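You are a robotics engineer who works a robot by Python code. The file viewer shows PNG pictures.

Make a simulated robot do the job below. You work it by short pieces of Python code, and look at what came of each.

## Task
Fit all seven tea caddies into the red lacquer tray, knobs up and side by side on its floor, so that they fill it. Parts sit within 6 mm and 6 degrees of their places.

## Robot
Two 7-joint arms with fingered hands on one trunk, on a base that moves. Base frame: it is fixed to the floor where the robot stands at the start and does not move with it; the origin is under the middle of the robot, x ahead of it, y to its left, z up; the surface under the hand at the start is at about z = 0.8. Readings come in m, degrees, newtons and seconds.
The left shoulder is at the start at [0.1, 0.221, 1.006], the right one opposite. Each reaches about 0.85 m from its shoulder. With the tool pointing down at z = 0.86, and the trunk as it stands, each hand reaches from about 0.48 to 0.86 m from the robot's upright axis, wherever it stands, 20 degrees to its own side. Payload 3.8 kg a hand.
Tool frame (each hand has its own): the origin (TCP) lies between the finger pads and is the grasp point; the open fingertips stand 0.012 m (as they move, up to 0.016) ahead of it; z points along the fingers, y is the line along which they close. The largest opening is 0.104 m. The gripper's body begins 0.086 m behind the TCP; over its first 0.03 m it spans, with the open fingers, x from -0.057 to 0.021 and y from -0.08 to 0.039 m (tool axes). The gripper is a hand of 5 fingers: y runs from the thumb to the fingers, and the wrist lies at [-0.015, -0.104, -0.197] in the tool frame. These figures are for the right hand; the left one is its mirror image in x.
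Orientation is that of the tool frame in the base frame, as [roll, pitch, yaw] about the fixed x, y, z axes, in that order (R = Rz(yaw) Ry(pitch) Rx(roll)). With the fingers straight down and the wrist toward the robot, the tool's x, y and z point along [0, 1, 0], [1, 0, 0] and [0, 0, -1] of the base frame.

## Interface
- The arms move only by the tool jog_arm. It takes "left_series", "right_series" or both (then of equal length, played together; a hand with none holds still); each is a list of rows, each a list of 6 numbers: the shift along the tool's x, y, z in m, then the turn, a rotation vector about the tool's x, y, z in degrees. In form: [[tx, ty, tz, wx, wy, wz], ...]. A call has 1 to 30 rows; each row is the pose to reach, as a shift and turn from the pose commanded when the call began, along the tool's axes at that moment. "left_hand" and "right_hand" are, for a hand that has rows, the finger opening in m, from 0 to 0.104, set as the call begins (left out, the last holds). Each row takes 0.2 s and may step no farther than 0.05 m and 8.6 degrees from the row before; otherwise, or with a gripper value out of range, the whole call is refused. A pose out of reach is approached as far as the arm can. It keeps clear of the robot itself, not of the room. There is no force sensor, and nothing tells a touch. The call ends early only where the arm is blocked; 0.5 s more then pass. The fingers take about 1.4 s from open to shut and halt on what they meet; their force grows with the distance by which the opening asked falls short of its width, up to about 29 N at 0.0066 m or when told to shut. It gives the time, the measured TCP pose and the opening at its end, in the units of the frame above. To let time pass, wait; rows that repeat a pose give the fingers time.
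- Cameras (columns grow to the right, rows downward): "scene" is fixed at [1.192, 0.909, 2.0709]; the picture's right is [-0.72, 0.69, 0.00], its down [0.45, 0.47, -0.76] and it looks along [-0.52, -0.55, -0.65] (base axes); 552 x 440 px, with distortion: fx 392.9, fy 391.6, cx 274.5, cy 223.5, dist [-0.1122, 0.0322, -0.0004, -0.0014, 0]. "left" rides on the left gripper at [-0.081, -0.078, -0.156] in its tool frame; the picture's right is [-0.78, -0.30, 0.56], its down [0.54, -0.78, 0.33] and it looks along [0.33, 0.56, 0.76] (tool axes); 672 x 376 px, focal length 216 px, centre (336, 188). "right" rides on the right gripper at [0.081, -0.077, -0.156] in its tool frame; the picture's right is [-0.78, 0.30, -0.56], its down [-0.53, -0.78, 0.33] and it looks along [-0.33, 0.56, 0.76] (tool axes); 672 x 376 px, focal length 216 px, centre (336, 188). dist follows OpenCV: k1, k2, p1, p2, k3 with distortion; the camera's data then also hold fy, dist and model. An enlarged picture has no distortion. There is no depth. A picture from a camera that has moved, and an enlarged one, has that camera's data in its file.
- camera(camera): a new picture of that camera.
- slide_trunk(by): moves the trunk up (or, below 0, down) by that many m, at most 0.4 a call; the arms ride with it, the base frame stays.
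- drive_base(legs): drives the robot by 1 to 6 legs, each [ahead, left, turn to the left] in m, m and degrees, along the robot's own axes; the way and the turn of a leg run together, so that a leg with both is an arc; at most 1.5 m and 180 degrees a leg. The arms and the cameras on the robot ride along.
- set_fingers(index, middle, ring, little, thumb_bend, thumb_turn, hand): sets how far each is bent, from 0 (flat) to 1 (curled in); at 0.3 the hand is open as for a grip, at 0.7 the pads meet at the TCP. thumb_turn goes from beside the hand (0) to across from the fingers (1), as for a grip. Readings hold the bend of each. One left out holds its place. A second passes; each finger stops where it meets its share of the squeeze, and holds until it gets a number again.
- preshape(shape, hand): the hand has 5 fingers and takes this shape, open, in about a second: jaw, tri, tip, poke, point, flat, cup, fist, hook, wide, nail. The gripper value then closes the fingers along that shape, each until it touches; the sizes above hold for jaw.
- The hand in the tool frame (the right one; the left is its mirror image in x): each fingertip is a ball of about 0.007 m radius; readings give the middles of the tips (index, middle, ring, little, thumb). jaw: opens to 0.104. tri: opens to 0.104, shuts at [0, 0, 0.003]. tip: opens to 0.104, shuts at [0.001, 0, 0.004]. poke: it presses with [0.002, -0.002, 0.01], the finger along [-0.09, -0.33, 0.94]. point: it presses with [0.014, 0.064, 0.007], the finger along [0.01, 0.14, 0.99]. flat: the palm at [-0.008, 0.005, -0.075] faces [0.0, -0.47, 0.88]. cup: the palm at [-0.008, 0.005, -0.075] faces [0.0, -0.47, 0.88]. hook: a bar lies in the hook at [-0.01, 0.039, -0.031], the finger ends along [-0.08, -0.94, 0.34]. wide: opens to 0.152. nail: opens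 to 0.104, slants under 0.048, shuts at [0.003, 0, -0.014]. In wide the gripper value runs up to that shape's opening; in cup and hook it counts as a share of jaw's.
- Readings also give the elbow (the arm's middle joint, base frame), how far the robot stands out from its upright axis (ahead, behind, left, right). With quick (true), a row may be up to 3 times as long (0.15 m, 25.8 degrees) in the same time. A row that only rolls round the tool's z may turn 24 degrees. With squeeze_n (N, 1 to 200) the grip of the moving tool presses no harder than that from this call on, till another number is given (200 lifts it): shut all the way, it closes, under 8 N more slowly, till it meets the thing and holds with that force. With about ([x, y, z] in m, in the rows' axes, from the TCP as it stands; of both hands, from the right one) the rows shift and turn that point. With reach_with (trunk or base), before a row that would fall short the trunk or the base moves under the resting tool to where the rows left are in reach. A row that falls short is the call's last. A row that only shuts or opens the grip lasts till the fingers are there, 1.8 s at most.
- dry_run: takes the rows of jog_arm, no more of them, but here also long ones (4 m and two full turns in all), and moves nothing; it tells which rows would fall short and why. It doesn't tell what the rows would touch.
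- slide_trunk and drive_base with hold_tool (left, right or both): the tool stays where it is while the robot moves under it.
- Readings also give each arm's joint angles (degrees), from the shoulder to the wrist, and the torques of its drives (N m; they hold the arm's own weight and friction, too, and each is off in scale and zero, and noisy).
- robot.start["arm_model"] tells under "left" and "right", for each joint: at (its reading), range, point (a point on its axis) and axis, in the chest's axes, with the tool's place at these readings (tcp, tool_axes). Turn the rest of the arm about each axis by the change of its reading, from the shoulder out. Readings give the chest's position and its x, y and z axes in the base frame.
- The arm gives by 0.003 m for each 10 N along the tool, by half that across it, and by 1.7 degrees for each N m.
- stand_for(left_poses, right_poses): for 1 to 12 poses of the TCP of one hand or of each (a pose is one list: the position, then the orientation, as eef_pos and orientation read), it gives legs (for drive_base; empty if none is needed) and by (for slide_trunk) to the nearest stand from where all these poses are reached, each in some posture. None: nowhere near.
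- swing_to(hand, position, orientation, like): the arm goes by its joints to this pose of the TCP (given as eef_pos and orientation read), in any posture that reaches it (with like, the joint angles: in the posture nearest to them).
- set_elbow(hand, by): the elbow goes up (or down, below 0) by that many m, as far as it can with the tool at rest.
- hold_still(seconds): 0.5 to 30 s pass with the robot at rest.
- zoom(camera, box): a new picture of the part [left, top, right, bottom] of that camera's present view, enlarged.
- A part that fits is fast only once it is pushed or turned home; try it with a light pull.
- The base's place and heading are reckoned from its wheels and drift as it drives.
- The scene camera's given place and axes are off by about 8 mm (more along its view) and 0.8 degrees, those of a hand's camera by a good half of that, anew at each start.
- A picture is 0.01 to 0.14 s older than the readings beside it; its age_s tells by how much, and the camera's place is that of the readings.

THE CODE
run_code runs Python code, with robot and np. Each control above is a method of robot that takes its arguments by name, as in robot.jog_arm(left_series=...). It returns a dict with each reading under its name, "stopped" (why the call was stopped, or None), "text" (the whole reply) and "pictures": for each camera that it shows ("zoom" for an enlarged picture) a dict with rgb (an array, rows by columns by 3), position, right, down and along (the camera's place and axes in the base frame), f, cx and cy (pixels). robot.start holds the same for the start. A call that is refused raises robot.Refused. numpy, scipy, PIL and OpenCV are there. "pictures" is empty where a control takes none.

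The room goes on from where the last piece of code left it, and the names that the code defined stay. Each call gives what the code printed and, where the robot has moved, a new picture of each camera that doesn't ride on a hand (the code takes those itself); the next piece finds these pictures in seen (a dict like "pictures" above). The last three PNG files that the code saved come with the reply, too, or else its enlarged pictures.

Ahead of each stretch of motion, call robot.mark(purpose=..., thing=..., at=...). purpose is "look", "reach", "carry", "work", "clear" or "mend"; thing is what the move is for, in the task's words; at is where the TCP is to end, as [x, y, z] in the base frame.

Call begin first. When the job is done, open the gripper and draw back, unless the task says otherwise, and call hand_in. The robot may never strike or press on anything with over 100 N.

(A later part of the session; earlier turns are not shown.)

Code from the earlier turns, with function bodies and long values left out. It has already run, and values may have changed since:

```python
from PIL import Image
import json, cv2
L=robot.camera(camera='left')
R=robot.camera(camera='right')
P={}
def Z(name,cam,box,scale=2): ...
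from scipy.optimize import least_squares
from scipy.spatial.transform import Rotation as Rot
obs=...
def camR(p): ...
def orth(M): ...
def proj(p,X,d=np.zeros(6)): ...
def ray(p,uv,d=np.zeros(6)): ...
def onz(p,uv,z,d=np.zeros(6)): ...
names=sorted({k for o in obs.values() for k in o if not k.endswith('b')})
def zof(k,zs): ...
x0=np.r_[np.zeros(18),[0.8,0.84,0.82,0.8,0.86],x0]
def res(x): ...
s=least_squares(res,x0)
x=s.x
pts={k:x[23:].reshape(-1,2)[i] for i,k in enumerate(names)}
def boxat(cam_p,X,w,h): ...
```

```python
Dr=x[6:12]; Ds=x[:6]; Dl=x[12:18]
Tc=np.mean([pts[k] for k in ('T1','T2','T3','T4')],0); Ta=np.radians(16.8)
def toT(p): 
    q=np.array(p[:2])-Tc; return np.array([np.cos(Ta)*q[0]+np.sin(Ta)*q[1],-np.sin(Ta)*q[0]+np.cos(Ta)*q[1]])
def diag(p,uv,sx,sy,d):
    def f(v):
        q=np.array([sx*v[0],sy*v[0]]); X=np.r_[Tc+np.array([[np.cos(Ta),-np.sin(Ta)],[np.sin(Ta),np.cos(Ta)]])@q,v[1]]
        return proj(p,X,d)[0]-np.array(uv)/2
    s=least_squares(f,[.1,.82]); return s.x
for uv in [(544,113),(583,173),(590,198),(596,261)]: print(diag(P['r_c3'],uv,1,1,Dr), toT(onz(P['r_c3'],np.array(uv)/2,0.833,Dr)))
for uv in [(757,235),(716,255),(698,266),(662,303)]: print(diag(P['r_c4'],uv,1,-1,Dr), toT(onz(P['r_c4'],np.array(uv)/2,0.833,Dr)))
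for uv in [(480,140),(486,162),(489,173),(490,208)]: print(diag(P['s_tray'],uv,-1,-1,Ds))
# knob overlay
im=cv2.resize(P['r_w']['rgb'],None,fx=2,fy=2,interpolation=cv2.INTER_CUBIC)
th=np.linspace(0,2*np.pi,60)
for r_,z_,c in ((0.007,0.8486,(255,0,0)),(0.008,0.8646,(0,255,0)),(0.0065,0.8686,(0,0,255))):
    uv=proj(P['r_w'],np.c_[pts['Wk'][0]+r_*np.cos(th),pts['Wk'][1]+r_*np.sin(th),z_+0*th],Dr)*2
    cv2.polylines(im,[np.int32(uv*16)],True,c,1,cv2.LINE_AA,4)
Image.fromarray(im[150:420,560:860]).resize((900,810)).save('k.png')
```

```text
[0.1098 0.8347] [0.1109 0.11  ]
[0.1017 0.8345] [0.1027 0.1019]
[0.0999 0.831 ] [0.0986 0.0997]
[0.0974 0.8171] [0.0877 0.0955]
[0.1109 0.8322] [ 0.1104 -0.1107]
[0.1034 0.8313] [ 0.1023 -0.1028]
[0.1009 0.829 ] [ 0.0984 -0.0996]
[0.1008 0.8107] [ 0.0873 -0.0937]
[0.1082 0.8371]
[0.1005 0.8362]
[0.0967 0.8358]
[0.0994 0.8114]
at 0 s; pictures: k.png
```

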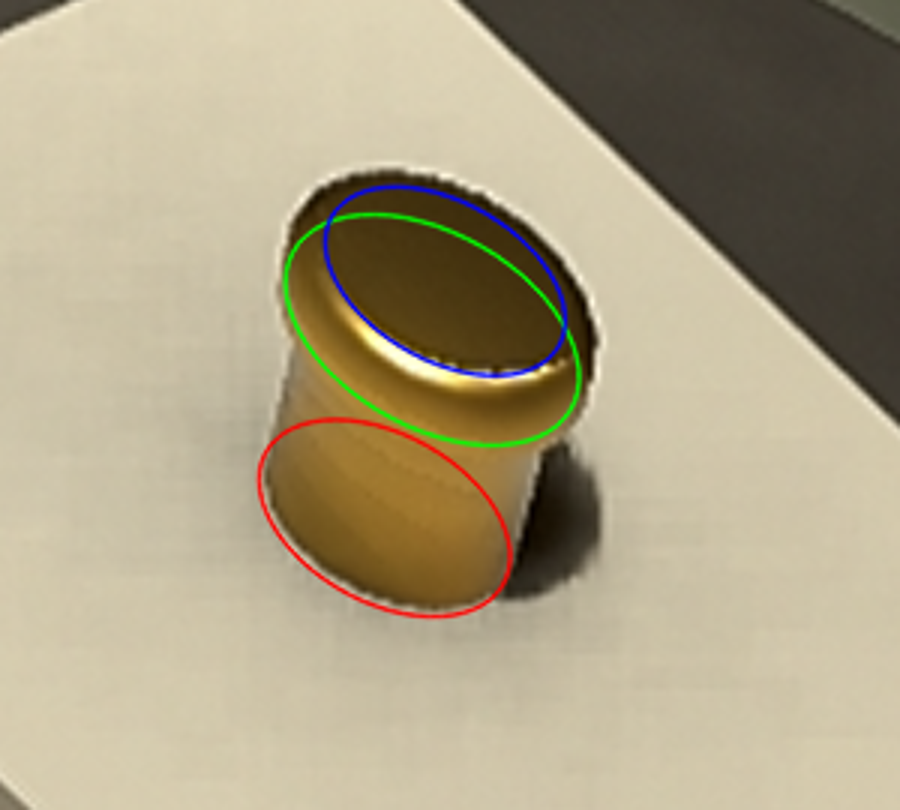

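```python
src = r'''
import numpy as np, cv2
from PIL import Image
from scipy.optimize import least_squares
from scipy.spatial.transform import Rotation as Rot
from scipy.ndimage import map_coordinates, gaussian_filter
def camR(p): return np.array([p['right'],p['down'],p['along']]).T
def orth(M):
    u,s,v=np.linalg.svd(M); return u@v
def R2(a): return np.array([[np.cos(a),-np.sin(a)],[np.sin(a),np.cos(a)]])
def Rz(a): return Rot.from_rotvec([0,0,a]).as_matrix()
def rv(v): return cv2.Rodrigues(np.array(v,float))[0]
r2=np.sqrt(2)
NOM={'L':[(0,0),(2*r2,0),(0,2*r2)],'M':[(0,0),(2,0),(0,2)],'S':[(0,0),(r2,0),(0,r2)],'Q':[(0,0),(r2,0),(r2,r2),(0,r2)],'P':[(0,0),(2,0),(3,1),(1,1)]}
NOM={k:np.array(v,float)-np.mean(v,0) for k,v in NOM.items()}
KIND={'GA':'L','GB':'L','B':'M','YA':'S','YB':'S','W':'Q','P':'P'}
def inset(q,g):
    e=np.roll(q,-1,0)-q; e/=np.linalg.norm(e,axis=1)[:,None]; n=np.c_[-e[:,1],e[:,0]]
    m=np.roll(n,1,0); return q+g*(n+m)/(1+(n*m).sum(1))[:,None]
U=0.05
def poly(kind,g): return inset(NOM[kind]*U,g)
def sqr(h): return np.array([(-h,-h),(h,-h),(h,h),(-h,h)],float)
def campose(p,V):
    R0=p.setdefault('_R',orth(camR(p))); d=V['D'+p['cam'][0]]
    if p.get('stop') in V: d=d+V[p['stop']]
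    return np.array(p['position'])+R0@d[:3], R0@rv(d[3:])
def prj(p,X,V):
    c,R=campose(p,V); q=(np.atleast_2d(X)-c)@R
    return np.c_[p['f']*q[:,0]/q[:,2]+p['cx'],p['f']*q[:,1]/q[:,2]+p['cy']]
def objpose(key,V):
    # key: 'GA:0' on the table, 'GA:t..' in tray, 6 numbers: free (origin = middle of the lid's top)
    v=V[key]
    if key.startswith('T:'): return np.array([v[0],v[1],V['zrim'][0]]),Rz(v[2])
    if len(v)==3:
        z=V['ztop'][0]+(V['fl'][0] if key.split(':')[1].startswith('t') else 0)
        return np.array([v[0],v[1],z]),Rz(v[2])
    return v[:3],rv([v[4],v[5],0])@Rz(v[3])
def loops(key,V):
    if key.startswith('T:'):
        zf=V['ztop'][0]-V['H'][0]+V['fl'][0]-V['zrim'][0]
        return {'ot':(sqr(V['ho'][0]),0),'ct':(sqr(V['hc'][0]),0),'cb':(sqr(V['hi'][0]),-V['cd'][0]),'fl':(sqr(V['hi'][0]),zf)}
    k=KIND[key.split(':')[0]]; q=poly(k,V['g'+k][0])
    return {'top':(inset(q,0.0003),-0.0002),'bot':(q,-V['H'][0]+0.0003)}
def world(key,V):
    t,R=objpose(key,V); return {n:np.c_[q,np.full(len(q),z)]@R.T+t for n,(q,z) in loops(key,V).items()}
def solids(keys,V):
    out=[]
    for key in keys:
        t,R=objpose(key,V)
        if key.startswith('T:'):
            ho,hi=V['ho'][0],V['hi'][0]+0.0012
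            for i in range(4):
                q=np.array([(hi,-ho),(ho,-ho),(ho,ho),(hi,ho)])@R2(i*np.pi/2).T; out.append((key,q,-0.026,0,t,R))
        else:
            k=KIND[key.split(':')[0]]
            out.append((key,poly(k,V['g'+k][0]),-V['H'][0],0,t,R))
            th=np.arange(8)*np.pi/4; out.append((key+'k',0.011*np.c_[np.cos(th),np.sin(th)],0,0.022,t,R))
    return out
def hidden(X,c,sol,skip=None,grow=0.0):
    h=np.zeros(len(X),bool)
    for key,q,z0,z1,t,R in sol:
        if key==skip: continue
        a=(X-t)@R; b=(c-t)@R; d=b-a
        e=np.roll(q,-1,0)-q; n=np.c_[e[:,1],-e[:,0]]; n/=np.linalg.norm(n,axis=1)[:,None]
        N=np.r_[np.c_[n,np.zeros(len(n))],[[0,0,1],[0,0,-1]]]; o=np.r_[(n*q).sum(1),z1,-z0]+grow
        num=o-a@N.T; den=d@N.T; den[np.abs(den)<1e-12]=1e-12; tt=num/den
        lo=np.where(den<0,tt,0).max(1); hi=np.where(den>0,tt,1).min(1)
        h|=np.maximum(lo,0)<np.minimum(hi,1)
    return h
def caps_hidden(X,c,caps):
    h=np.zeros(len(X),bool)
    for ctr,r in caps:
        d=c-X; t=np.clip(((ctr-X)*d).sum(1)/(d*d).sum(1),0,1)
        h|=np.linalg.norm(X+d*t[:,None]-ctr,axis=1)<r
    return h
def edges(p,V,w=4,only=None,step=0.003,thr=3.0,use=('top','bot','ot','ct','cb','fl')):
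    img=p.get('_g')
    if img is None: img=p['_g']=gaussian_filter(p['rgb'].astype(np.float32),(0.7,0.7,0))
    Hh,Ww=img.shape[:2]; c,Rc=campose(p,V); sol=solids(p['keys'],V); out=[]
    for key in p['keys']:
        if only is not None and key not in only: continue
        t,R=objpose(key,V)
        for nm,Q in world(key,V).items():
            if nm not in use: continue
            for i in range(len(Q)):
                a,b=Q[i],Q[(i+1)%len(Q)]; Ln=np.linalg.norm(b-a); nout=np.cross(b-a,R[:,2])/Ln
                v=c-(a+b)/2; v/=np.linalg.norm(v); fc=nout@v
                if nm=='bot' and fc<0.15: continue
                if nm in('cb','fl') and fc>-0.15: continue
                if nm=='ct' and fc<0.55: continue
                m=0.006; s=np.arange(m,Ln-m+1e-9,step)/Ln; X=a+(b-a)*s[:,None]
                ok=((X-c)@Rc[:,2])>0.03
                ok&=~hidden(X,c,sol,key,0.0015 if nm!='top' else -0.0005)
                if key.startswith('T:'): ok&=~hidden(X+0.0006*R[:,2]-(0.001*nout if nm in('fl','cb') else 0),c,[z for z in sol if z[0]==key],None,-0.0002)
                if p.get('caps'): ok&=~caps_hidden(X,c,p['caps'])
                if ok.sum()<3: continue
                s=s[ok]; X=X[ok]; uv=prj(p,X,V); tg=prj(p,X+(b-a)*1e-3,V)-uv; tg/=np.linalg.norm(tg,axis=1)[:,None]; nn=np.c_[tg[:,1],-tg[:,0]]
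                ok=(uv[:,0]>w+4)&(uv[:,0]<Ww-w-4)&(uv[:,1]>w+4)&(uv[:,1]<Hh-w-4)
                if ok.sum()<3: continue
                s,uv,tg,nn=s[ok],uv[ok],tg[ok],nn[ok]
                o=np.arange(-w-.5,w+.51,0.25)
                G=uv[:,None,None]+nn[:,None,None]*o[None,:,None,None]+tg[:,None,None]*np.array([-2,-1,0,1,2.])[None,None,:,None]-0.5
                pr=np.stack([map_coordinates(img[...,ch],[G[...,1],G[...,0]],order=1).mean(2) for ch in range(3)],-1)
                g=np.linalg.norm(pr[:,4:]-pr[:,:-4],axis=2); oo=o[2:-2]
                j=g.argmax(1); ok=(j>0)&(j<len(oo)-1)&(g.max(1)>thr)
                if ok.sum()<3: continue
                j=np.clip(j,1,len(oo)-2); ar=np.arange(len(j)); y0,y1,y2=g[ar,j-1],g[ar,j],g[ar,j+1]
                off=oo[j]+0.25*0.5*(y0-y2)/np.minimum(y0-2*y1+y2,-1e-6)
                mmpx=np.linalg.norm(c-(a+b)/2)/p['f']*1000
                sig=np.hypot(0.35,0.3/mmpx)*(1 if nm in('top','ot','ct') else 2)
                out.append(dict(p=p,key=key,nm=nm,i=i,s=s[ok],uv=(uv+nn*off[:,None])[ok],n=nn[ok],sig=sig*np.sqrt(max(ok.sum(),4)/4)))
    return out
def eres(E,V,raw=False):
    Wd={}; C={}; r=[]
    for e in E:
        if e['key'] not in Wd: Wd[e['key']]=world(e['key'],V)
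        p=e['p']
        if id(p) not in C: C[id(p)]=campose(p,V)
        c,R=C[id(p)]; Q=Wd[e['key']][e['nm']]; a,b=Q[e['i']],Q[(e['i']+1)%len(Q)]
        q=(a+(b-a)*e['s'][:,None]-c)@R; uv=p['f']*q[:,:2]/q[:,2:]+[p['cx'],p['cy']]
        d=((uv-e['uv'])*e['n']).sum(1)
        r.append(d if raw else d/e['sig'])
    return r
def solve(E,V,free,prior,iters=4,extra=None,cut=1.0):
    free=list(free); idx=np.cumsum([0]+[len(V[k]) for k in free])
    def deps(e):
        return {e['key'],'D'+e['p']['cam'][0],e['p'].get('stop')}
    glob=[k for k in free if not(':' in k or k[0]=='D' or k.startswith('stop'))]
    off=np.cumsum([0]+[len(e['s']) for e in E])
    for it in range(iters):
        r0=np.concatenate(eres(E,V)); raw=np.concatenate(eres(E,V,True))
        cc=cut*(3 if it==0 else 1); wt=1/np.sqrt(1+(raw/cc)**2)
        J=np.zeros((len(r0),idx[-1])); x0=extra(V) if extra else np.zeros(0); Jx=np.zeros((len(x0),idx[-1]))
        for a,k in enumerate(free):
            sub=[i for i,e in enumerate(E) if k in glob or k in deps(e)]
            rows=np.concatenate([np.arange(off[i],off[i+1]) for i in sub]) if sub else []
            for j in range(len(V[k])):
                V2=dict(V); V2[k]=V[k].copy(); V2[k][j]+=1e-6
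                if sub: J[rows,idx[a]+j]=(np.concatenate(eres([E[i] for i in sub],V2))-r0[rows])/1e-6
                if extra: Jx[:,idx[a]+j]=(extra(V2)-x0)/1e-6
        A=(J*wt[:,None]).T@(J*wt[:,None])+Jx.T@Jx; b=(J*wt[:,None]).T@(r0*wt)+Jx.T@x0
        for a,k in enumerate(free):
            sl=slice(idx[a],idx[a+1])
            if k in prior: m,sg=prior[k]
            else: m,sg=V[k],0.05
            iw=np.ones(len(V[k]))/np.array(sg)**2; A[sl,sl]+=np.diag(iw); b[sl]+=iw*(V[k]-m)
        dx=-np.linalg.solve(A,b)
        for a,k in enumerate(free): V[k]=V[k]+dx[idx[a]:idx[a+1]]
    sd=np.sqrt(np.diag(np.linalg.inv(A))); raw=np.concatenate(eres(E,V,True))
    return {k:sd[idx[a]:idx[a+1]] for a,k in enumerate(free)},np.median(np.abs(raw))
def overlay(p,V,E=None,scale=2,keys=None):
    im=cv2.resize(p['rgb'],None,fx=scale,fy=scale,interpolation=cv2.INTER_CUBIC); c,Rc=campose(p,V)
    for key in (keys or p['keys']):
        for nm,Q in world(key,V).items():
            if nm in('top','ot','ct') and (((Q-c)@Rc[:,2])>0.02).all(): cv2.polylines(im,[np.int32(prj(p,Q,V)*scale*16-8)],True,(0,255,255),1,cv2.LINE_AA,4)
    if E:
        Es=[e for e in E if e['p'] is p]
        for e,d in zip(Es,eres(Es,V,True)):
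            for uv,dd in zip(e['uv'],d): cv2.circle(im,tuple(np.int32(uv*scale*16-8)),24,(255,255,0) if abs(dd)<1 else (255,0,255),-1,cv2.LINE_AA,4)
    return im
'''
open('vis.py','w').write(src); exec(src)
A=lambda *a: np.array(a,float)
V={'Ds':Ds.copy(),'Dr':Dr.copy(),'Dl':Dl.copy(),'ztop':A(.8486),'H':A(.0446),'zrim':A(.833),'fl':A(.0075),'ho':A(.1103),'hc':A(.1023),'hi':A(.1003),'cd':A(.003)}
for k in 'LMSQP': V['g'+k]=A(.001)
V['T:0']=np.r_[Tc,Ta]
def init3(ks,kind):
    q=np.array([pts[k] for k in ks]); c=q.mean(0); n=NOM[kind]; d=q-c
    return np.r_[c,np.arctan2((n[:,0]*d[:,1]-n[:,1]*d[:,0]).sum(),(n*d).sum())]
V['GA:0']=init3(['GA0','GA2','GA1'],'L'); V['GB:0']=init3(['GB0','GB2','GB1'],'L'); V['B:0']=init3(['B0','B2','B1'],'M')
V['YA:0']=init3(['YA0','YA2','YA1'],'S'); V['YB:0']=init3(['YB0','YB2','YB1'],'S'); V['W:0']=init3(['W1','W4','W3','W2'],'Q'); V['P:0']=init3(['P1','P4','P3','P2'],'P')
cur={n:n+':0' for n in ['T','GA','GB','B','YA','YB','W','P']}
for k in cur.values(): print(k,V[k][:2],np.degrees(V[k][2]))
base={'scene':dict(robot.start['pictures']['scene'],cam='scene'),'right':dict(R['pictures']['right'],cam='right'),'left':dict(L['pictures']['left'],cam='left')}
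def rawuv(p,X):
    c,Rc=campose(p,V); q=(np.atleast_2d(X)-c)@Rc; xy=q[:,:2]/q[:,2:]
    if 'dist' in p:
        k1,k2,p1,p2,k3=p['dist']; r=(xy**2).sum(1,keepdims=True); xy=xy*(1+k1*r+k2*r*r)
    return xy*[p['f'],p.get('fy',p['f'])]+[p['cx'],p['cy']],q[:,2]
def shot(cam,X,stop=None,keys=None,margin=6):
    b=base[cam]; uv,dep=rawuv(b,X); Hh,Ww=b['rgb'].shape[:2]
    if (dep<0.02).any(): uv=uv[dep>0.02]
    if len(uv)==0: return None
    lo=np.maximum(uv.min(0)-margin,0); hi=np.minimum(uv.max(0)+margin,[Ww,Hh])
    if (hi-lo<12).any(): return None
    sz=np.maximum(hi-lo,[Ww/6,Hh/6]); ct=np.clip((lo+hi)/2,sz/2,np.array([Ww,Hh])-sz/2)
    box=[int(max(0,ct[0]-sz[0]/2)),int(max(0,ct[1]-sz[1]/2)),int(min(Ww,np.ceil(ct[0]+sz[0]/2))),int(min(Hh,np.ceil(ct[1]+sz[1]/2)))]
    p=robot.zoom(camera=cam,box=box)['pictures']['zoom']; p=dict(p,cam=cam,stop=stop,keys=list(keys or cur.values())); return p
def objpts(key): return np.concatenate(list(world(key,V).values()))
pics0=[]
for cam,ks in (('scene',['T','GA','GB','B','YA','YB','W','P']),('right',['T','GA','GB','B','YA','W']),('left',['T','GA','GB','W','P','YB'])):
    for k in ks:
        p=shot(cam,objpts(cur[k])); p['main']=cur[k]; pics0.append(p)
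prior={'Ds':(np.zeros(6),[.005,.005,.008]+[np.radians(.5)]*3),'Dr':(np.zeros(6),[.003]*3+[np.radians(.3)]*3),'Dl':(np.zeros(6),[.003]*3+[np.radians(.3)]*3)}
for w in (5,3):
    E0=sum([edges(p,V,w,only=[p['main']]) for p in pics0],[])
    sd,med=solve(E0,V,V.keys(),prior); print(med,len(E0))
for k in V: print(k,V[k],sd[k])
def sheet(ims,name,cols=2):
    h=max(i.shape[0] for i in ims); w=max(i.shape[1] for i in ims); rows=(len(ims)+cols-1)//cols
    S=np.zeros((rows*h,cols*w,3),np.uint8)
    for n,i in enumerate(ims): S[n//cols*h:n//cols*h+i.shape[0],n%cols*w:n%cols*w+i.shape[1]]=i
    Image.fromarray(S).save(name)
sheet([overlay(p,V,E0,1) for p in pics0[:6]],'o1.png',3)
sheet([overlay(p,V,E0,1) for p in pics0[8:14]],'o2.png',2)
sheet([overlay(p,V,E0,1) for p in pics0[14:]],'o3.png',2)
```

```text
T:0 [0.5985 0.1549] 16.8
GA:0 [0.5137 0.4158] 37.358508462841726
GB:0 [0.7097 0.4789] 175.03354310877862
B:0 [0.8425 0.0457] 32.90809839004826
YA:0 [0.6472 0.0009] 80.09574985075194
YB:0 [0.5629 0.6306] 161.61647304497865
W:0 [0.7909 0.2967] -9.713939300468391
P:0 [0.4381 0.5753] 56.943759536514854
0.12524293241990536 104
0.12649257692784704 103
Ds [-0.0027  0.0022  0.0039 -0.0149 -0.0057 -0.0022] [0.0033 0.0023 0.007  0.0009 0.0022 0.0019]
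Dr [-0.001  -0.0042  0.0018 -0.0039 -0.0036 -0.0074] [0.0021 0.0021 0.0021 0.0018 0.0012 0.0022]
Dl [ 0.002   0.0022 -0.0044  0.0056  0.0045  0.0044] [0.0021 0.0022 0.002  0.0017 0.0012 0.0022]
ztop [0.848] [0.0032]
H [0.045] [0.0003]
zrim [0.8324] [0.0033]
fl [0.0071] [0.0007]
ho [0.1106] [0.0006]
hc [0.1023] [0.05]
hi [0.1006] [0.0007]
cd [0.0033] [0.0006]
gL [0.0005] [0.0002]
gM [0.0005] [0.0002]
gS [0.0004] [0.0001]
gQ [0.0004] [0.0002]
gP [0.0005] [0.0002]
T:0 [0.5983 0.1552 0.2905] [0.0023 0.0022 0.0029]
GA:0 [0.5133 0.4168 0.6503] [0.0021 0.0021 0.003 ]
GB:0 [0.709  0.4787 3.0553] [0.0026 0.0023 0.0031]
B:0 [0.8423 0.0462 0.5765] [0.0032 0.0027 0.0038]
YA:0 [0.6467 0.0018 1.3923] [0.0026 0.0027 0.0047]
YB:0 [0.5622 0.6305 2.824 ] [0.0023 0.0027 0.0049]
W:0 [ 0.7904  0.2965 -0.1706] [0.0029 0.0022 0.0039]
P:0 [0.4381 0.5758 0.9935] [0.0021 0.0025 0.0033]
at 0 s; pictures: o1.png, o2.png, o3.png
```

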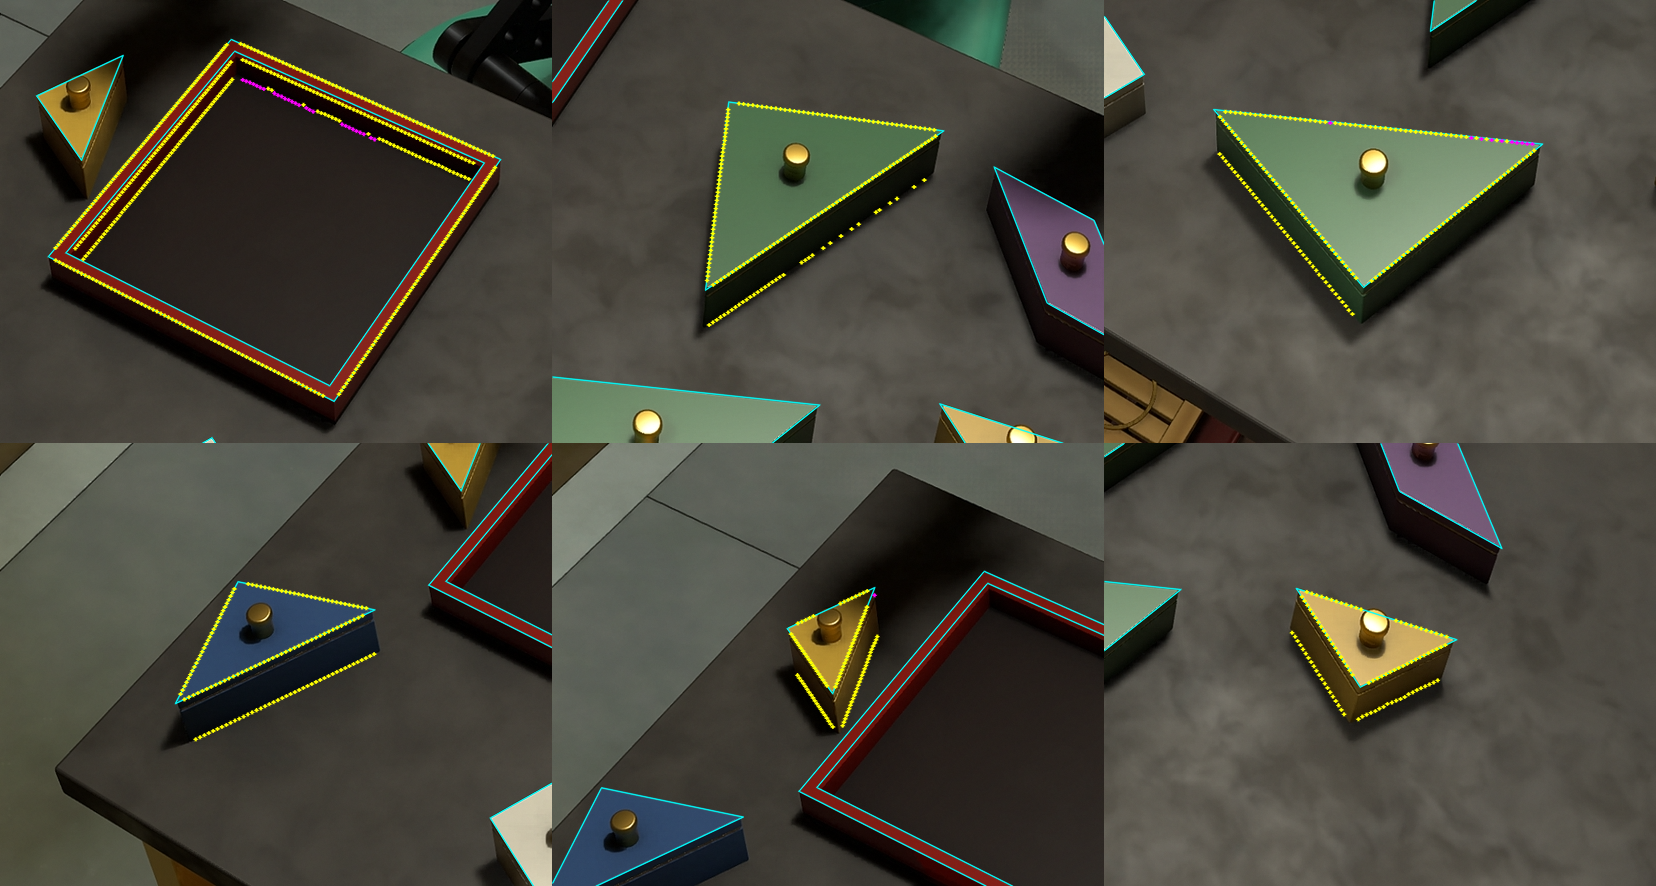

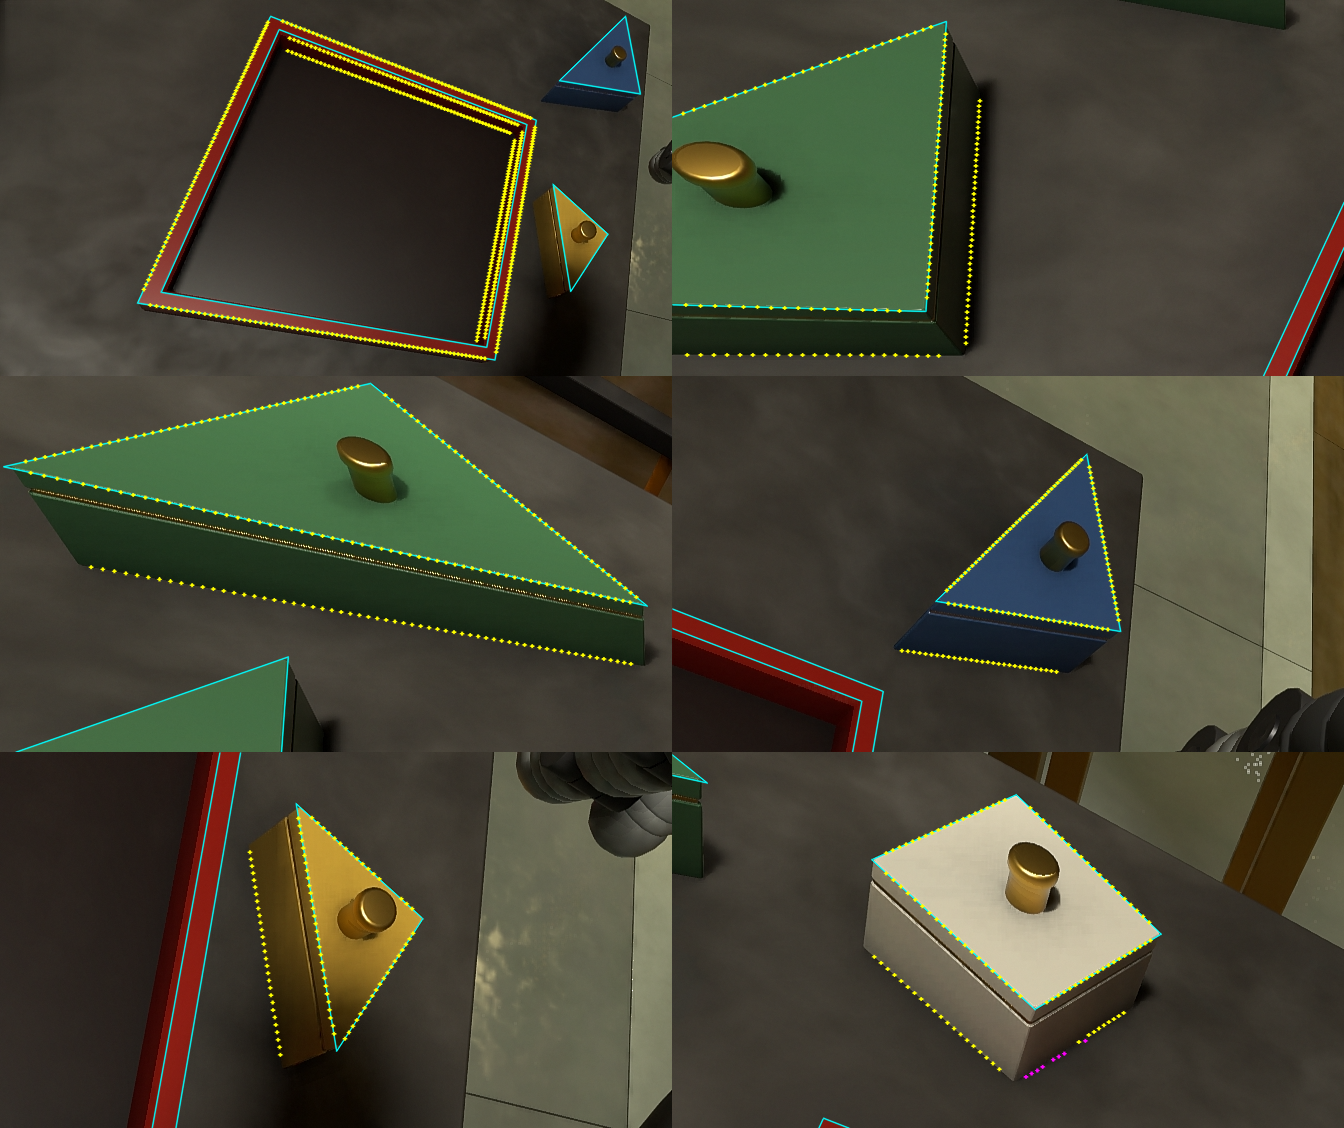

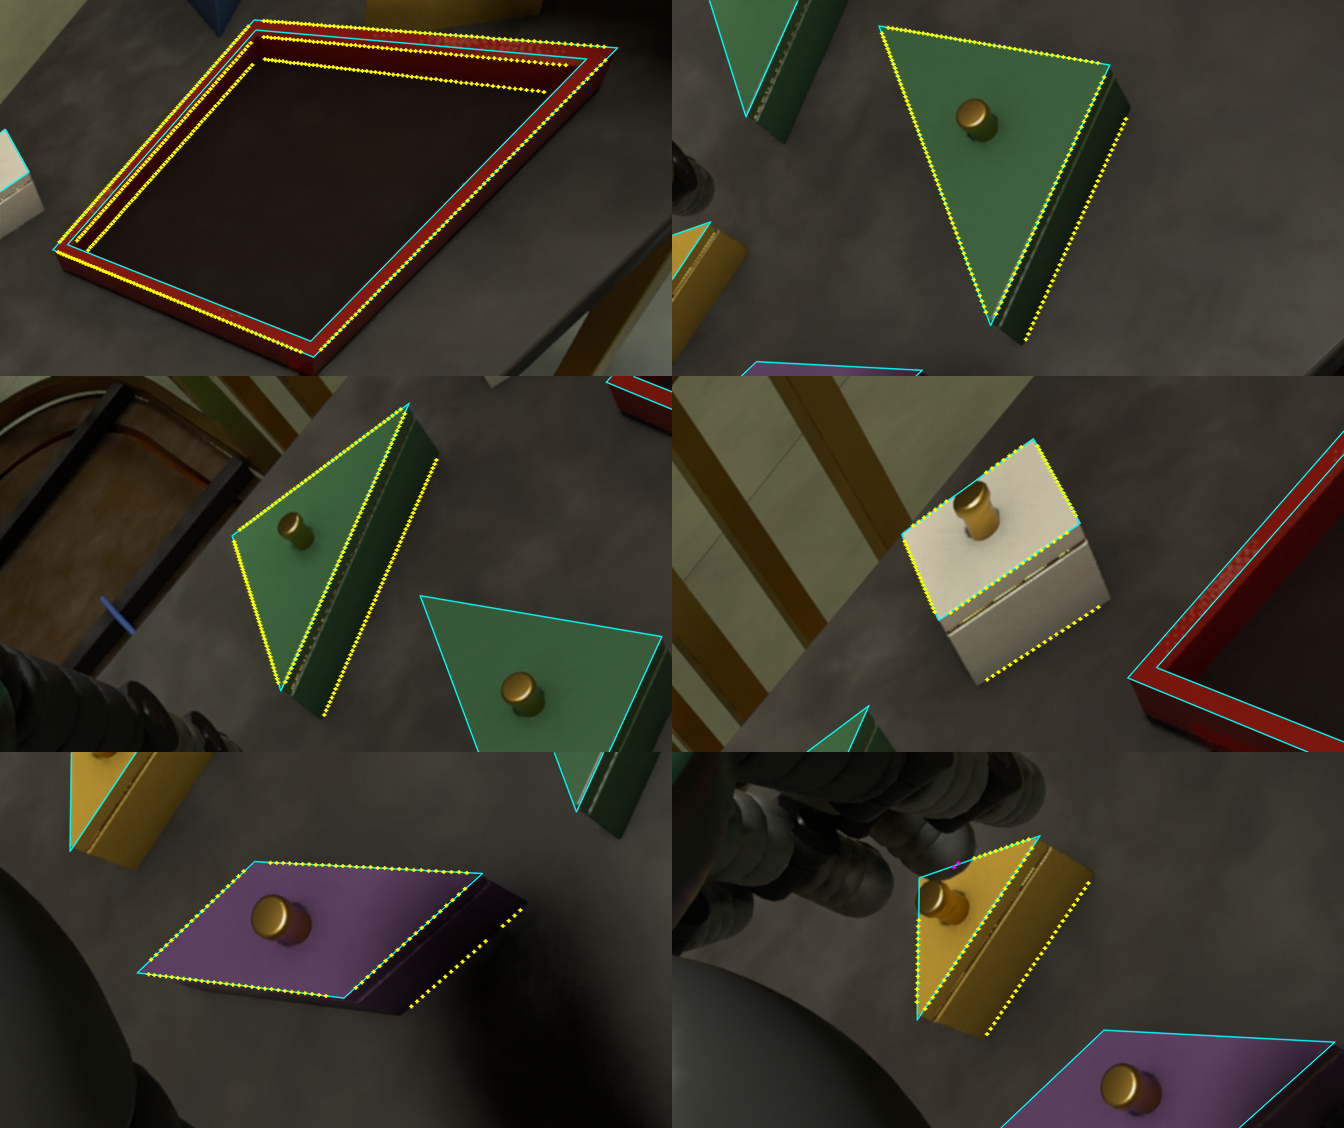

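```python
AM=robot.start['arm_model']; st=robot.start
def chest(st):
    return np.array(st['chest position']),orth(np.array(st['chest axes']).T)
def fk(h,q,ch,full=False):
    m=AM[h]; Rr=np.eye(3); t=np.zeros(3); Ps=[];Ax=[]
    for i in range(7):
        p=np.array(m['point'][i]); a=np.array(m['axis'][i]); a=a/np.linalg.norm(a)
        Ps.append(ch[0]+ch[1]@(Rr@p+t)); Ax.append(ch[1]@Rr@a)
        Ri=rv(a*np.radians(q[i]-m['at'][i])); t=Rr@(p-Ri@p)+t; Rr=Rr@Ri
    pos=ch[0]+ch[1]@(Rr@np.array(m['tcp'])+t); Ro=ch[1]@Rr@orth(np.array(m['tool_axes']).T)
    return (pos,Ro,np.array(Ps),np.array(Ax)) if full else (pos,Ro)
def down(phi): return Rot.from_euler('xyz',[180,0,90+phi],degrees=True).as_matrix()
ch0=chest(st)
for h in('left','right'):
    p_,R_,Ps,Ax=fk(h,st[h+'_joint angles'],ch0,True); print(p_,Rot.from_matrix(R_).as_euler('xyz',degrees=True)); print(Ps)
def ik(h,pos,Ro,ch,q0,marg=3,it=80):
    rg=np.array(AM[h]['range']); q=np.clip(np.array(q0,float),rg[:,0]+marg,rg[:,1]-marg)
    for _ in range(it):
        p,Rr,Ps,Ax=fk(h,q,ch,True); e=np.r_[pos-p,0.3*cv2.Rodrigues(Ro@Rr.T)[0].ravel()]
        if np.linalg.norm(e)<3e-4: break
        J=np.r_[np.cross(Ax,p-Ps).T,0.3*Ax.T]; fr=np.ones(7,bool)
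        for _2 in range(3):
            Jf=J*fr; dq=np.degrees(Jf.T@np.linalg.solve(Jf@Jf.T+1e-4*np.eye(6),e))
            bad=((q<=rg[:,0]+marg)&(dq<0))|((q>=rg[:,1]-marg)&(dq>0))
            if not bad.any(): break
            fr&=~bad
        dq*=min(1,15/np.abs(dq).max()); q=np.clip(q+dq,rg[:,0]+marg,rg[:,1]-marg)
    return q,np.linalg.norm(e)
seeds={h:[st[h+'_joint angles']] for h in('left','right')}
seeds['left']+=[[60,30,60,60,100,-60,30],[90,20,70,60,100,-90,70]]; seeds['right']+=[[60,30,-60,60,-100,60,-30],[20,60,-90,80,-100,90,-20]]
def yawrange(h,xy,ch,z=0.862):
    s=''
    for phi in range(-150,151,15):
        ok=any(ik(h,np.r_[xy,z],down(phi),ch,q0,it=50)[1]<1e-3 for q0 in seeds[h]); s+='#' if ok else ('|' if phi==0 else '.')
    return s
for dxb in (0,0.08):
  ch=(ch0[0]+[dxb,0,0],ch0[1]); print('base fwd',dxb)
  for n in ['GA','GB','P','YB','W','B','YA','T']:
    print(n.ljust(3),'L',yawrange('left',V[n+':0'][:2],ch),' R',yawrange('right',V[n+':0'][:2],ch))
```

```text
[0.3254 0.4713 1.0976] [-179.9753    0.0382   89.9891]
[[0.1015 0.1513 1.0066]
 [0.1015 0.2204 1.0066]
 [0.0888 0.3066 0.9974]
 [0.072  0.5123 1.0023]
 [0.1197 0.5238 1.0996]
 [0.221  0.4865 1.2948]
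 [0.254  0.4864 1.2509]]
[0.494  0.063  1.1103] [-179.9899    0.009    90.0191]
[[ 0.1016 -0.1528  1.0066]
 [ 0.1016 -0.2218  1.0065]
 [ 0.18   -0.234   1.0437]
 [ 0.3609 -0.2359  1.1433]
 [ 0.3881 -0.1493  1.2036]
 [ 0.3895  0.0481  1.3076]
 [ 0.4227  0.0481  1.2636]]
base fwd 0
GA  L #####################  R ..........|..........
GB  L ........#########....  R ..........|..........
P   L #.###################  R ..........|..........
YB  L ........############.  R ..........|..........
W   L .........#####.......  R ..........|..........
B   L ..........|..........  R ..........|..........
code9:28: RuntimeWarning: divide by zero encountered in scalar divide
  dq*=min(1,15/np.abs(dq).max()); q=np.clip(q+dq,rg[:,0]+marg,rg[:,1]-marg)
YA  L ...#############.....  R .....#############...
T   L ##################...  R ........##########...
base fwd 0.08
GA  L #####################  R ..........|..........
GB  L ......##############.  R ..........|..........
P   L ##...############.###  R ..........|..........
YB  L ......###############  R ..........|..........
W   L ......###########....  R ..........|..........
B   L .......######........  R ..........##.........
YA  L ################.##..  R ..###################
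T   L ###################..  R .......##############
at 0 s; pictures: none, as the robot has not moved
```

```python
def pose(n,phi,z=0.862): return [float(V[n+':0'][0]),float(V[n+':0'][1]),z,180,0,90+phi]
for h,phi in(('right',0),('right',20),('left',0),('left',-15)):
    print(h,phi,robot.stand_for(**{h+'_poses':[pose('B',phi)]})['text'])
print(robot.stand_for(right_poses=[pose('B',10),pose('T',10),pose('YA',0)],left_poses=[pose(n,10) for n in('GA','GB','P','YB','W','T')])['text'])
def rel(p0,R0,p,R_): return list(R0.T@(p-p0))+list(np.degrees(Rot.from_matrix(R0.T@R_).as_rotvec()))
def cp(st,h): return np.array(st[h+'_eef_pos']),Rot.from_euler('xyz',st[h+'_orientation'],degrees=True).as_matrix()
for h,phi in(('right',15),('left',-15)):
    print(robot.dry_run(**{h+'_series':[rel(*cp(st,h),np.r_[V['B:0'][:2],0.862],down(phi))]})['text'])
def pick(p,uv,z):
    c,Rc=campose(p,V); v=Rc@np.array([(uv[0]-p['cx'])/p['f'],(uv[1]-p['cy'])/p['f'],1]); return c+v*(z-c[2])/v[2]
for uv in((0,274),(150,286),(325,294),(342,123)): print(pick(base['right'],uv,0.803))
for z_ in (0.2,0.3,0.4): print(z_,pick(base['right'],(140,343),z_),pick(base['left'],(560,285),z_))
Z('l_base','left',[400,120,672,376])
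Z('r_base','right',[0,240,270,376])
Z('s_all','scene',[130,220,500,440])
```

```text
right 0 legs: [[0.075, 0.0, 0.0], [0.0, 0.0, 30.0]]
by: 0.0
right 20 legs: [[0.075, 0.0, 0.0], [0.0, 0.0, 30.0]]
by: 0.0
left 0 legs: [[0.15, -0.075, 0.0]]
by: 0.0
left -15 legs: [[0.15, -0.075, 0.0]]
by: 0.0
legs: [[0.15, -0.075, 0.0], [0.0, 0.0, 15.0]]
by: -0.1
right hand would fall short: row 1 (row 1: the arm is stretched; short by 0.092 m and 4.0 degrees; no clear posture reaches the last pose from here; it does with the base 0.2 m ahead and 0.0 to the left; with reach_with the robot looks for a place from which the rows are in reach)
right fingertips at the last pose, as now bent (base frame): [[0.896, 0.064, 0.859], [0.902, 0.048, 0.858], [0.906, 0.032, 0.862], [0.908, 0.017, 0.881], [0.785, 0.028, 0.86]]
left hand would fall short: row 1 (row 1: joint 2 at its end (1 is at the shoulder); short by 0.16 m and 3.0 degrees; no clear posture reaches the last pose from here; it does with the base 0.1 m ahead and 0.0 to the left; it does with the tool turned by [-8.0, -29.0, 0.0] degrees about the base axes; with reach_with the robot looks for a place from which the rows are in reach)
left fingertips at the last pose, as now bent (base frame): [[0.897, 0.025, 0.859], [0.902, 0.041, 0.858], [0.907, 0.057, 0.862], [0.908, 0.072, 0.881], [0.785, 0.061, 0.86]]
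[0.3589 0.3198 0.803 ]
[0.3985 0.1773 0.803 ]
[ 0.4942 -0.1223  0.803 ]
[0.9824 0.0117 0.803 ]
0.2 [0.2201 0.1359 0.2   ] [0.1697 0.2206 0.2   ]
0.3 [0.2388 0.137  0.3   ] [0.1767 0.2365 0.3   ]
0.4 [0.2575 0.1381 0.4   ] [0.1836 0.2525 0.4   ]
l_base (376, 672, 3) 316.6 178.5 99.9
r_base (376, 672, 3) 536.5 836.3 -91.9
s_all (443, 552, 3) 551.4 212.0 99.0
at 0 s; pictures: scene, l_base.png, r_base.png, s_all.png
```

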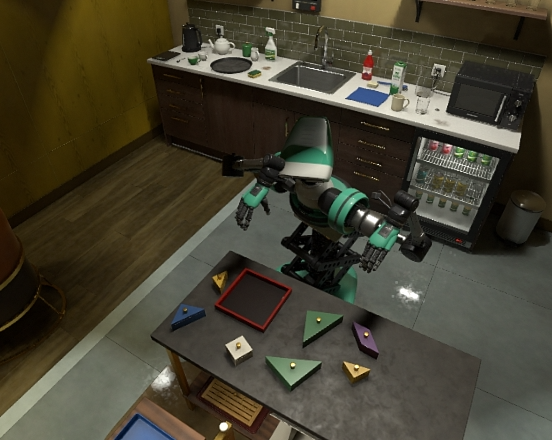

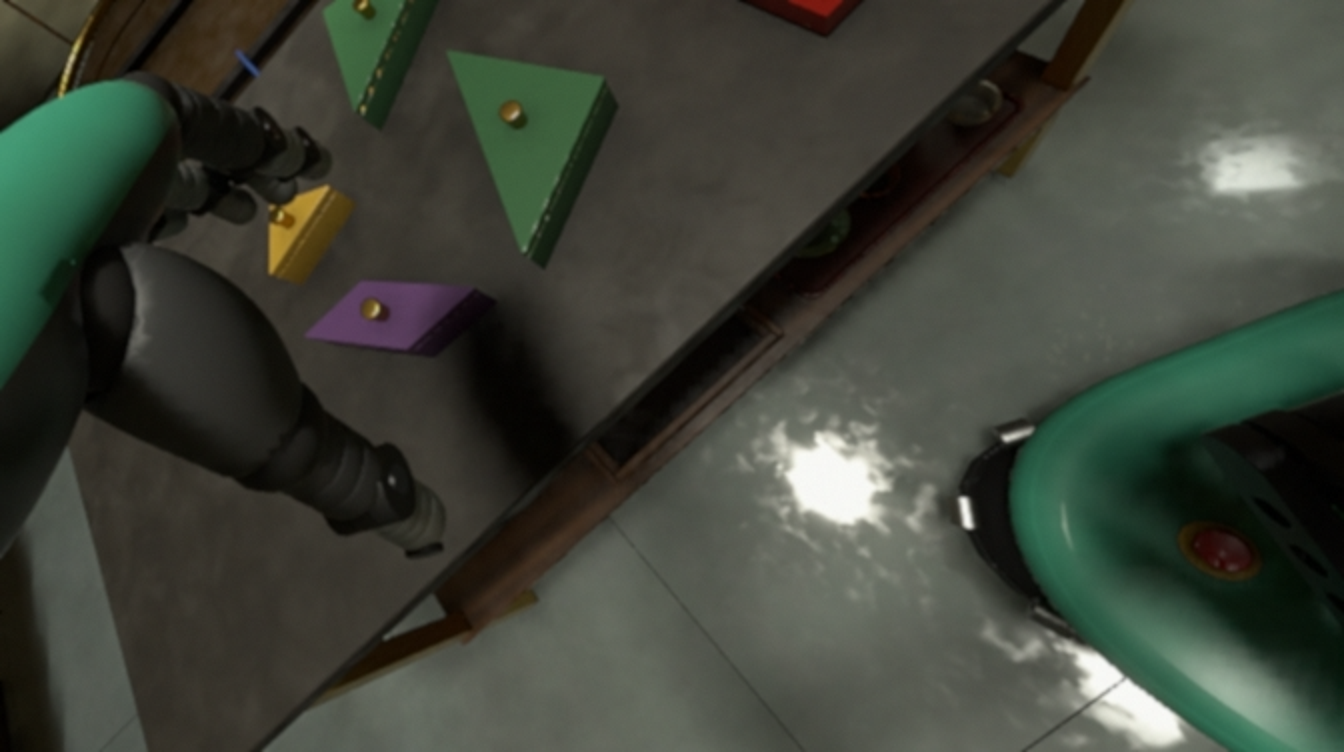

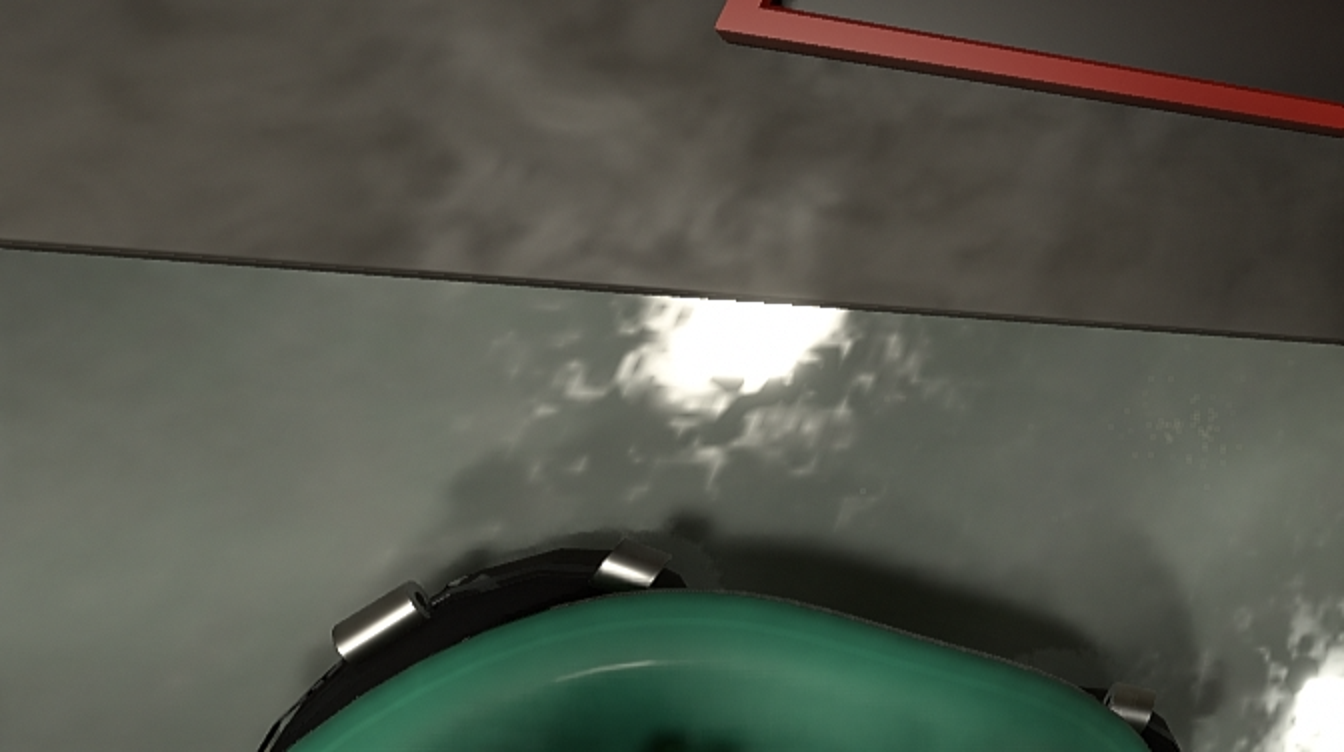

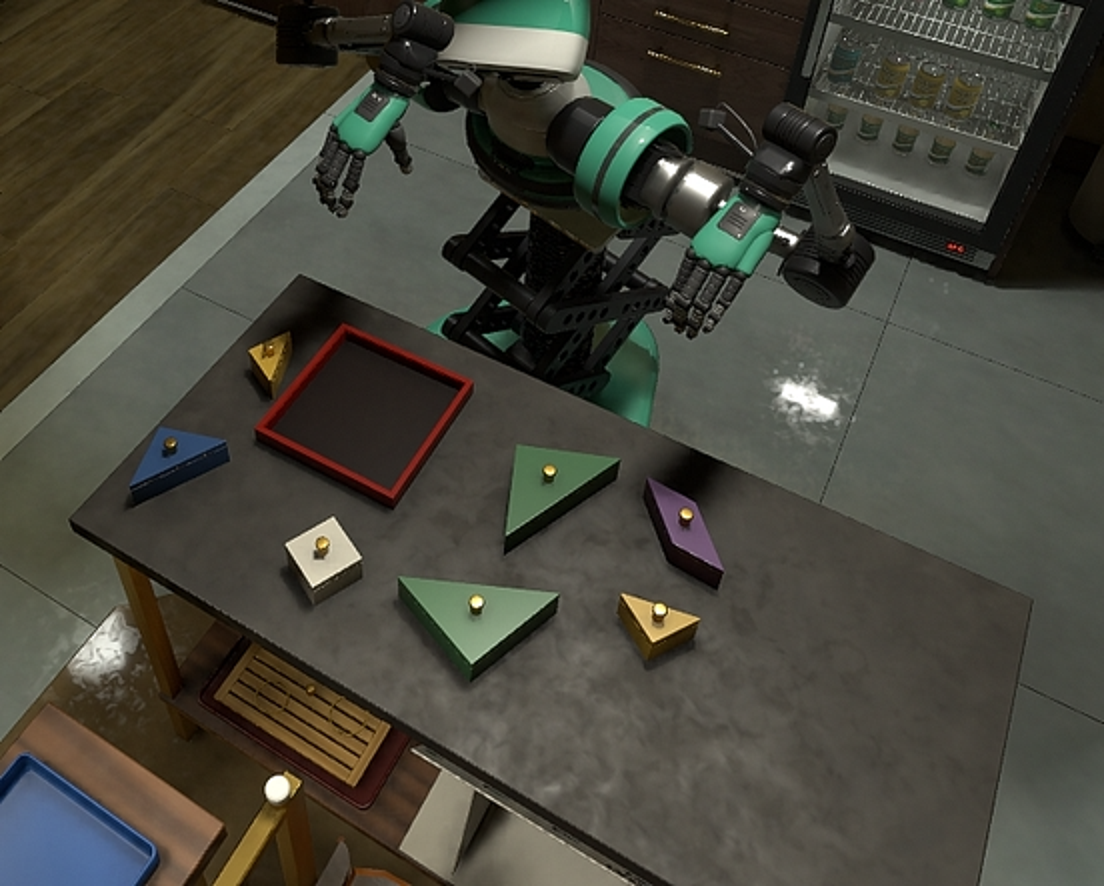

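```python
SL={'L1':('L',[(2,2),(0,4),(0,0)]),'L2':('L',[(2,2),(0,0),(4,0)]),'M':('M',[(4,4),(2,4),(4,2)]),'Q':('Q',[(2,2),(3,3),(2,4),(1,3)]),
    'S1':('S',[(1,3),(2,4),(0,4)]),'S2':('S',[(2,2),(3,1),(3,3)]),'P':('P',[(4,0),(4,2),(3,3),(3,1)])}
def slotT(s):
    kind,q=SL[s]; q=np.array(q,float)-2; c=q.mean(0); d=q-c; n=NOM[kind]
    a=np.arctan2((n[:,0]*d[:,1]-n[:,1]*d[:,0]).sum(),(n*d).sum()); assert np.abs(n@R2(a).T-d).max()<1e-6,s
    return np.r_[c*U,a]
def T2B(t,k,T=None):
    T=V[cur['T']] if T is None else T; a=T[2]+k*np.pi/2; return np.r_[T[:2]+R2(a)@t[:2],t[2]+a]
def wrap(a,per=360): return (a+per/2)%per-per/2
SYM={'L':360,'M':360,'S':360,'Q':90,'P':180}
# analytic proxy for comfort: distance of wrist from shoulder, and angle between hand heading and the shoulder-wrist line
def comfort(h,xy,phi,bp):
    sh=np.array(bp[:2])+R2(np.radians(bp[2]))@np.array([0.1016,0.221 if h=='left' else -0.221])
    w=np.array(xy)-0.104*np.array([np.cos(np.radians(phi)),np.sin(np.radians(phi))]); d=w-sh
    r=np.hypot(np.linalg.norm(d),0.15); dev=wrap(phi-np.degrees(np.arctan2(d[1],d[0])))*(1 if h=='left' else -1)
    cross=np.degrees(np.arctan2(d[1],d[0])); cross=wrap(cross-bp[2])*(-1 if h=='left' else 1)
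    return r,dev,cross
def cc(h,xy,phi,bp):
    r,dev,cr=comfort(h,xy,phi,bp); return (max(0,r-0.52)/0.04)**2+(max(0,0.36-r)/0.04)**2+((dev+15)/45)**2+(max(0,cr-20)/12)**2
import itertools
def plan(bp,k):
    def one(n,s):
        t=T2B(slotT(s),k); D=wrap(np.degrees(t[2]-V[n+':0'][2]),SYM[KIND[n]]); best=None
        for h in('left','right'):
            for phi in range(-60,100,5):
                c=cc(h,V[n+':0'][:2],phi,bp)+cc(h,t[:2],phi+D,bp)
                if best is None or c<best[0]: best=(round(c,1),n,s,h,phi,round(phi+D))
        return best
    out=[one('B','M'),one('W','Q'),one('P','P')]
    for a,b,s1,s2 in(('GA','GB','L1','L2'),('YA','YB','S1','S2')):
        out+=min([[one(a,s1),one(b,s2)],[one(a,s2),one(b,s1)]],key=lambda o:o[0][0]+o[1][0])
    return sum(o[0] for o in out),out
for k in range(4):
    best=[]
    for fw,lat,hd in itertools.product((0.09,0.11),(-0.08,-0.04,0,0.04,0.08),(0,10,20)):
        xy=R2(Ta)@np.array([fw,lat]); c,o=plan((xy[0],xy[1],hd),k); best.append((round(c,1),xy.round(3),hd,o))
    best.sort(key=lambda b:b[0]); print(k,best[0][:3],best[1][:3],best[2][:3]); print('   ',best[0][3])
```

```text
0 (np.float64(31.3), array([ 0.117, -0.006]), 20) (np.float64(31.8), array([0.105, 0.032]), 20) (np.float64(32.7), array([0.094, 0.07 ]), 10)
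    [(np.float64(8.5), 'B', 'M', 'right', -30, 134), (np.float64(1.8), 'W', 'Q', 'left', 0, -19), (np.float64(5.6), 'P', 'P', 'left', -35, 15), (np.float64(4.7), 'GA', 'L2', 'left', 60, -96), (np.float64(1.6), 'GB', 'L1', 'left', -5, -28), (np.float64(7.8), 'YA', 'S2', 'right', 95, -13), (np.float64(1.3), 'YB', 'S1', 'left', 55, -45)]
1 (np.float64(22.2), array([ 0.098, -0.012]), 0) (np.float64(22.4), array([0.086, 0.026]), 0) (np.float64(22.4), array([ 0.128, -0.045]), 10)
    [(np.float64(8.5), 'B', 'M', 'left', 0, -106), (np.float64(2.1), 'W', 'Q', 'left', -20, -39), (np.float64(0.5), 'P', 'P', 'left', 40, 0), (np.float64(1.8), 'GA', 'L2', 'left', 40, -26), (np.float64(5.5), 'GB', 'L1', 'left', -30, 37), (np.float64(2.8), 'YA', 'S1', 'right', 30, 102), (np.float64(1.0), 'YB', 'S2', 'left', 55, -45)]
2 (np.float64(25.3), array([ 0.098, -0.012]), 0) (np.float64(25.3), array([0.086, 0.026]), 10) (np.float64(25.6), array([ 0.128, -0.045]), 20)
    [(np.float64(3.3), 'B', 'M', 'left', -25, -41), (np.float64(0.0), 'W', 'Q', 'left', -10, -29), (np.float64(6.9), 'P', 'P', 'left', 10, 60), (np.float64(1.8), 'GA', 'L1', 'left', 40, -26), (np.float64(2.9), 'GB', 'L2', 'left', 55, -58), (np.float64(2.5), 'YA', 'S2', 'left', -55, 17), (np.float64(7.9), 'YB', 'S1', 'left', -15, 65)]
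3 (np.float64(20.8), array([0.105, 0.032]), 10) (np.float64(21.7), array([0.094, 0.07 ]), 10) (np.float64(22.0), array([ 0.117, -0.006]), 10)
    [(np.float64(2.1), 'B', 'M', 'right', 10, 84), (np.float64(0.3), 'W', 'Q', 'left', -5, -24), (np.float64(1.6), 'P', 'P', 'left', 5, -35), (np.float64(1.5), 'GA', 'L1', 'left', -25, -1), (np.float64(1.1), 'GB', 'L2', 'left', -15, -38), (np.float64(7.4), 'YA', 'S2', 'right', -20, 142), (np.float64(6.8), 'YB', 'S1', 'left', 95, 265)]
at 0 s; pictures: none, as the robot has not moved
```

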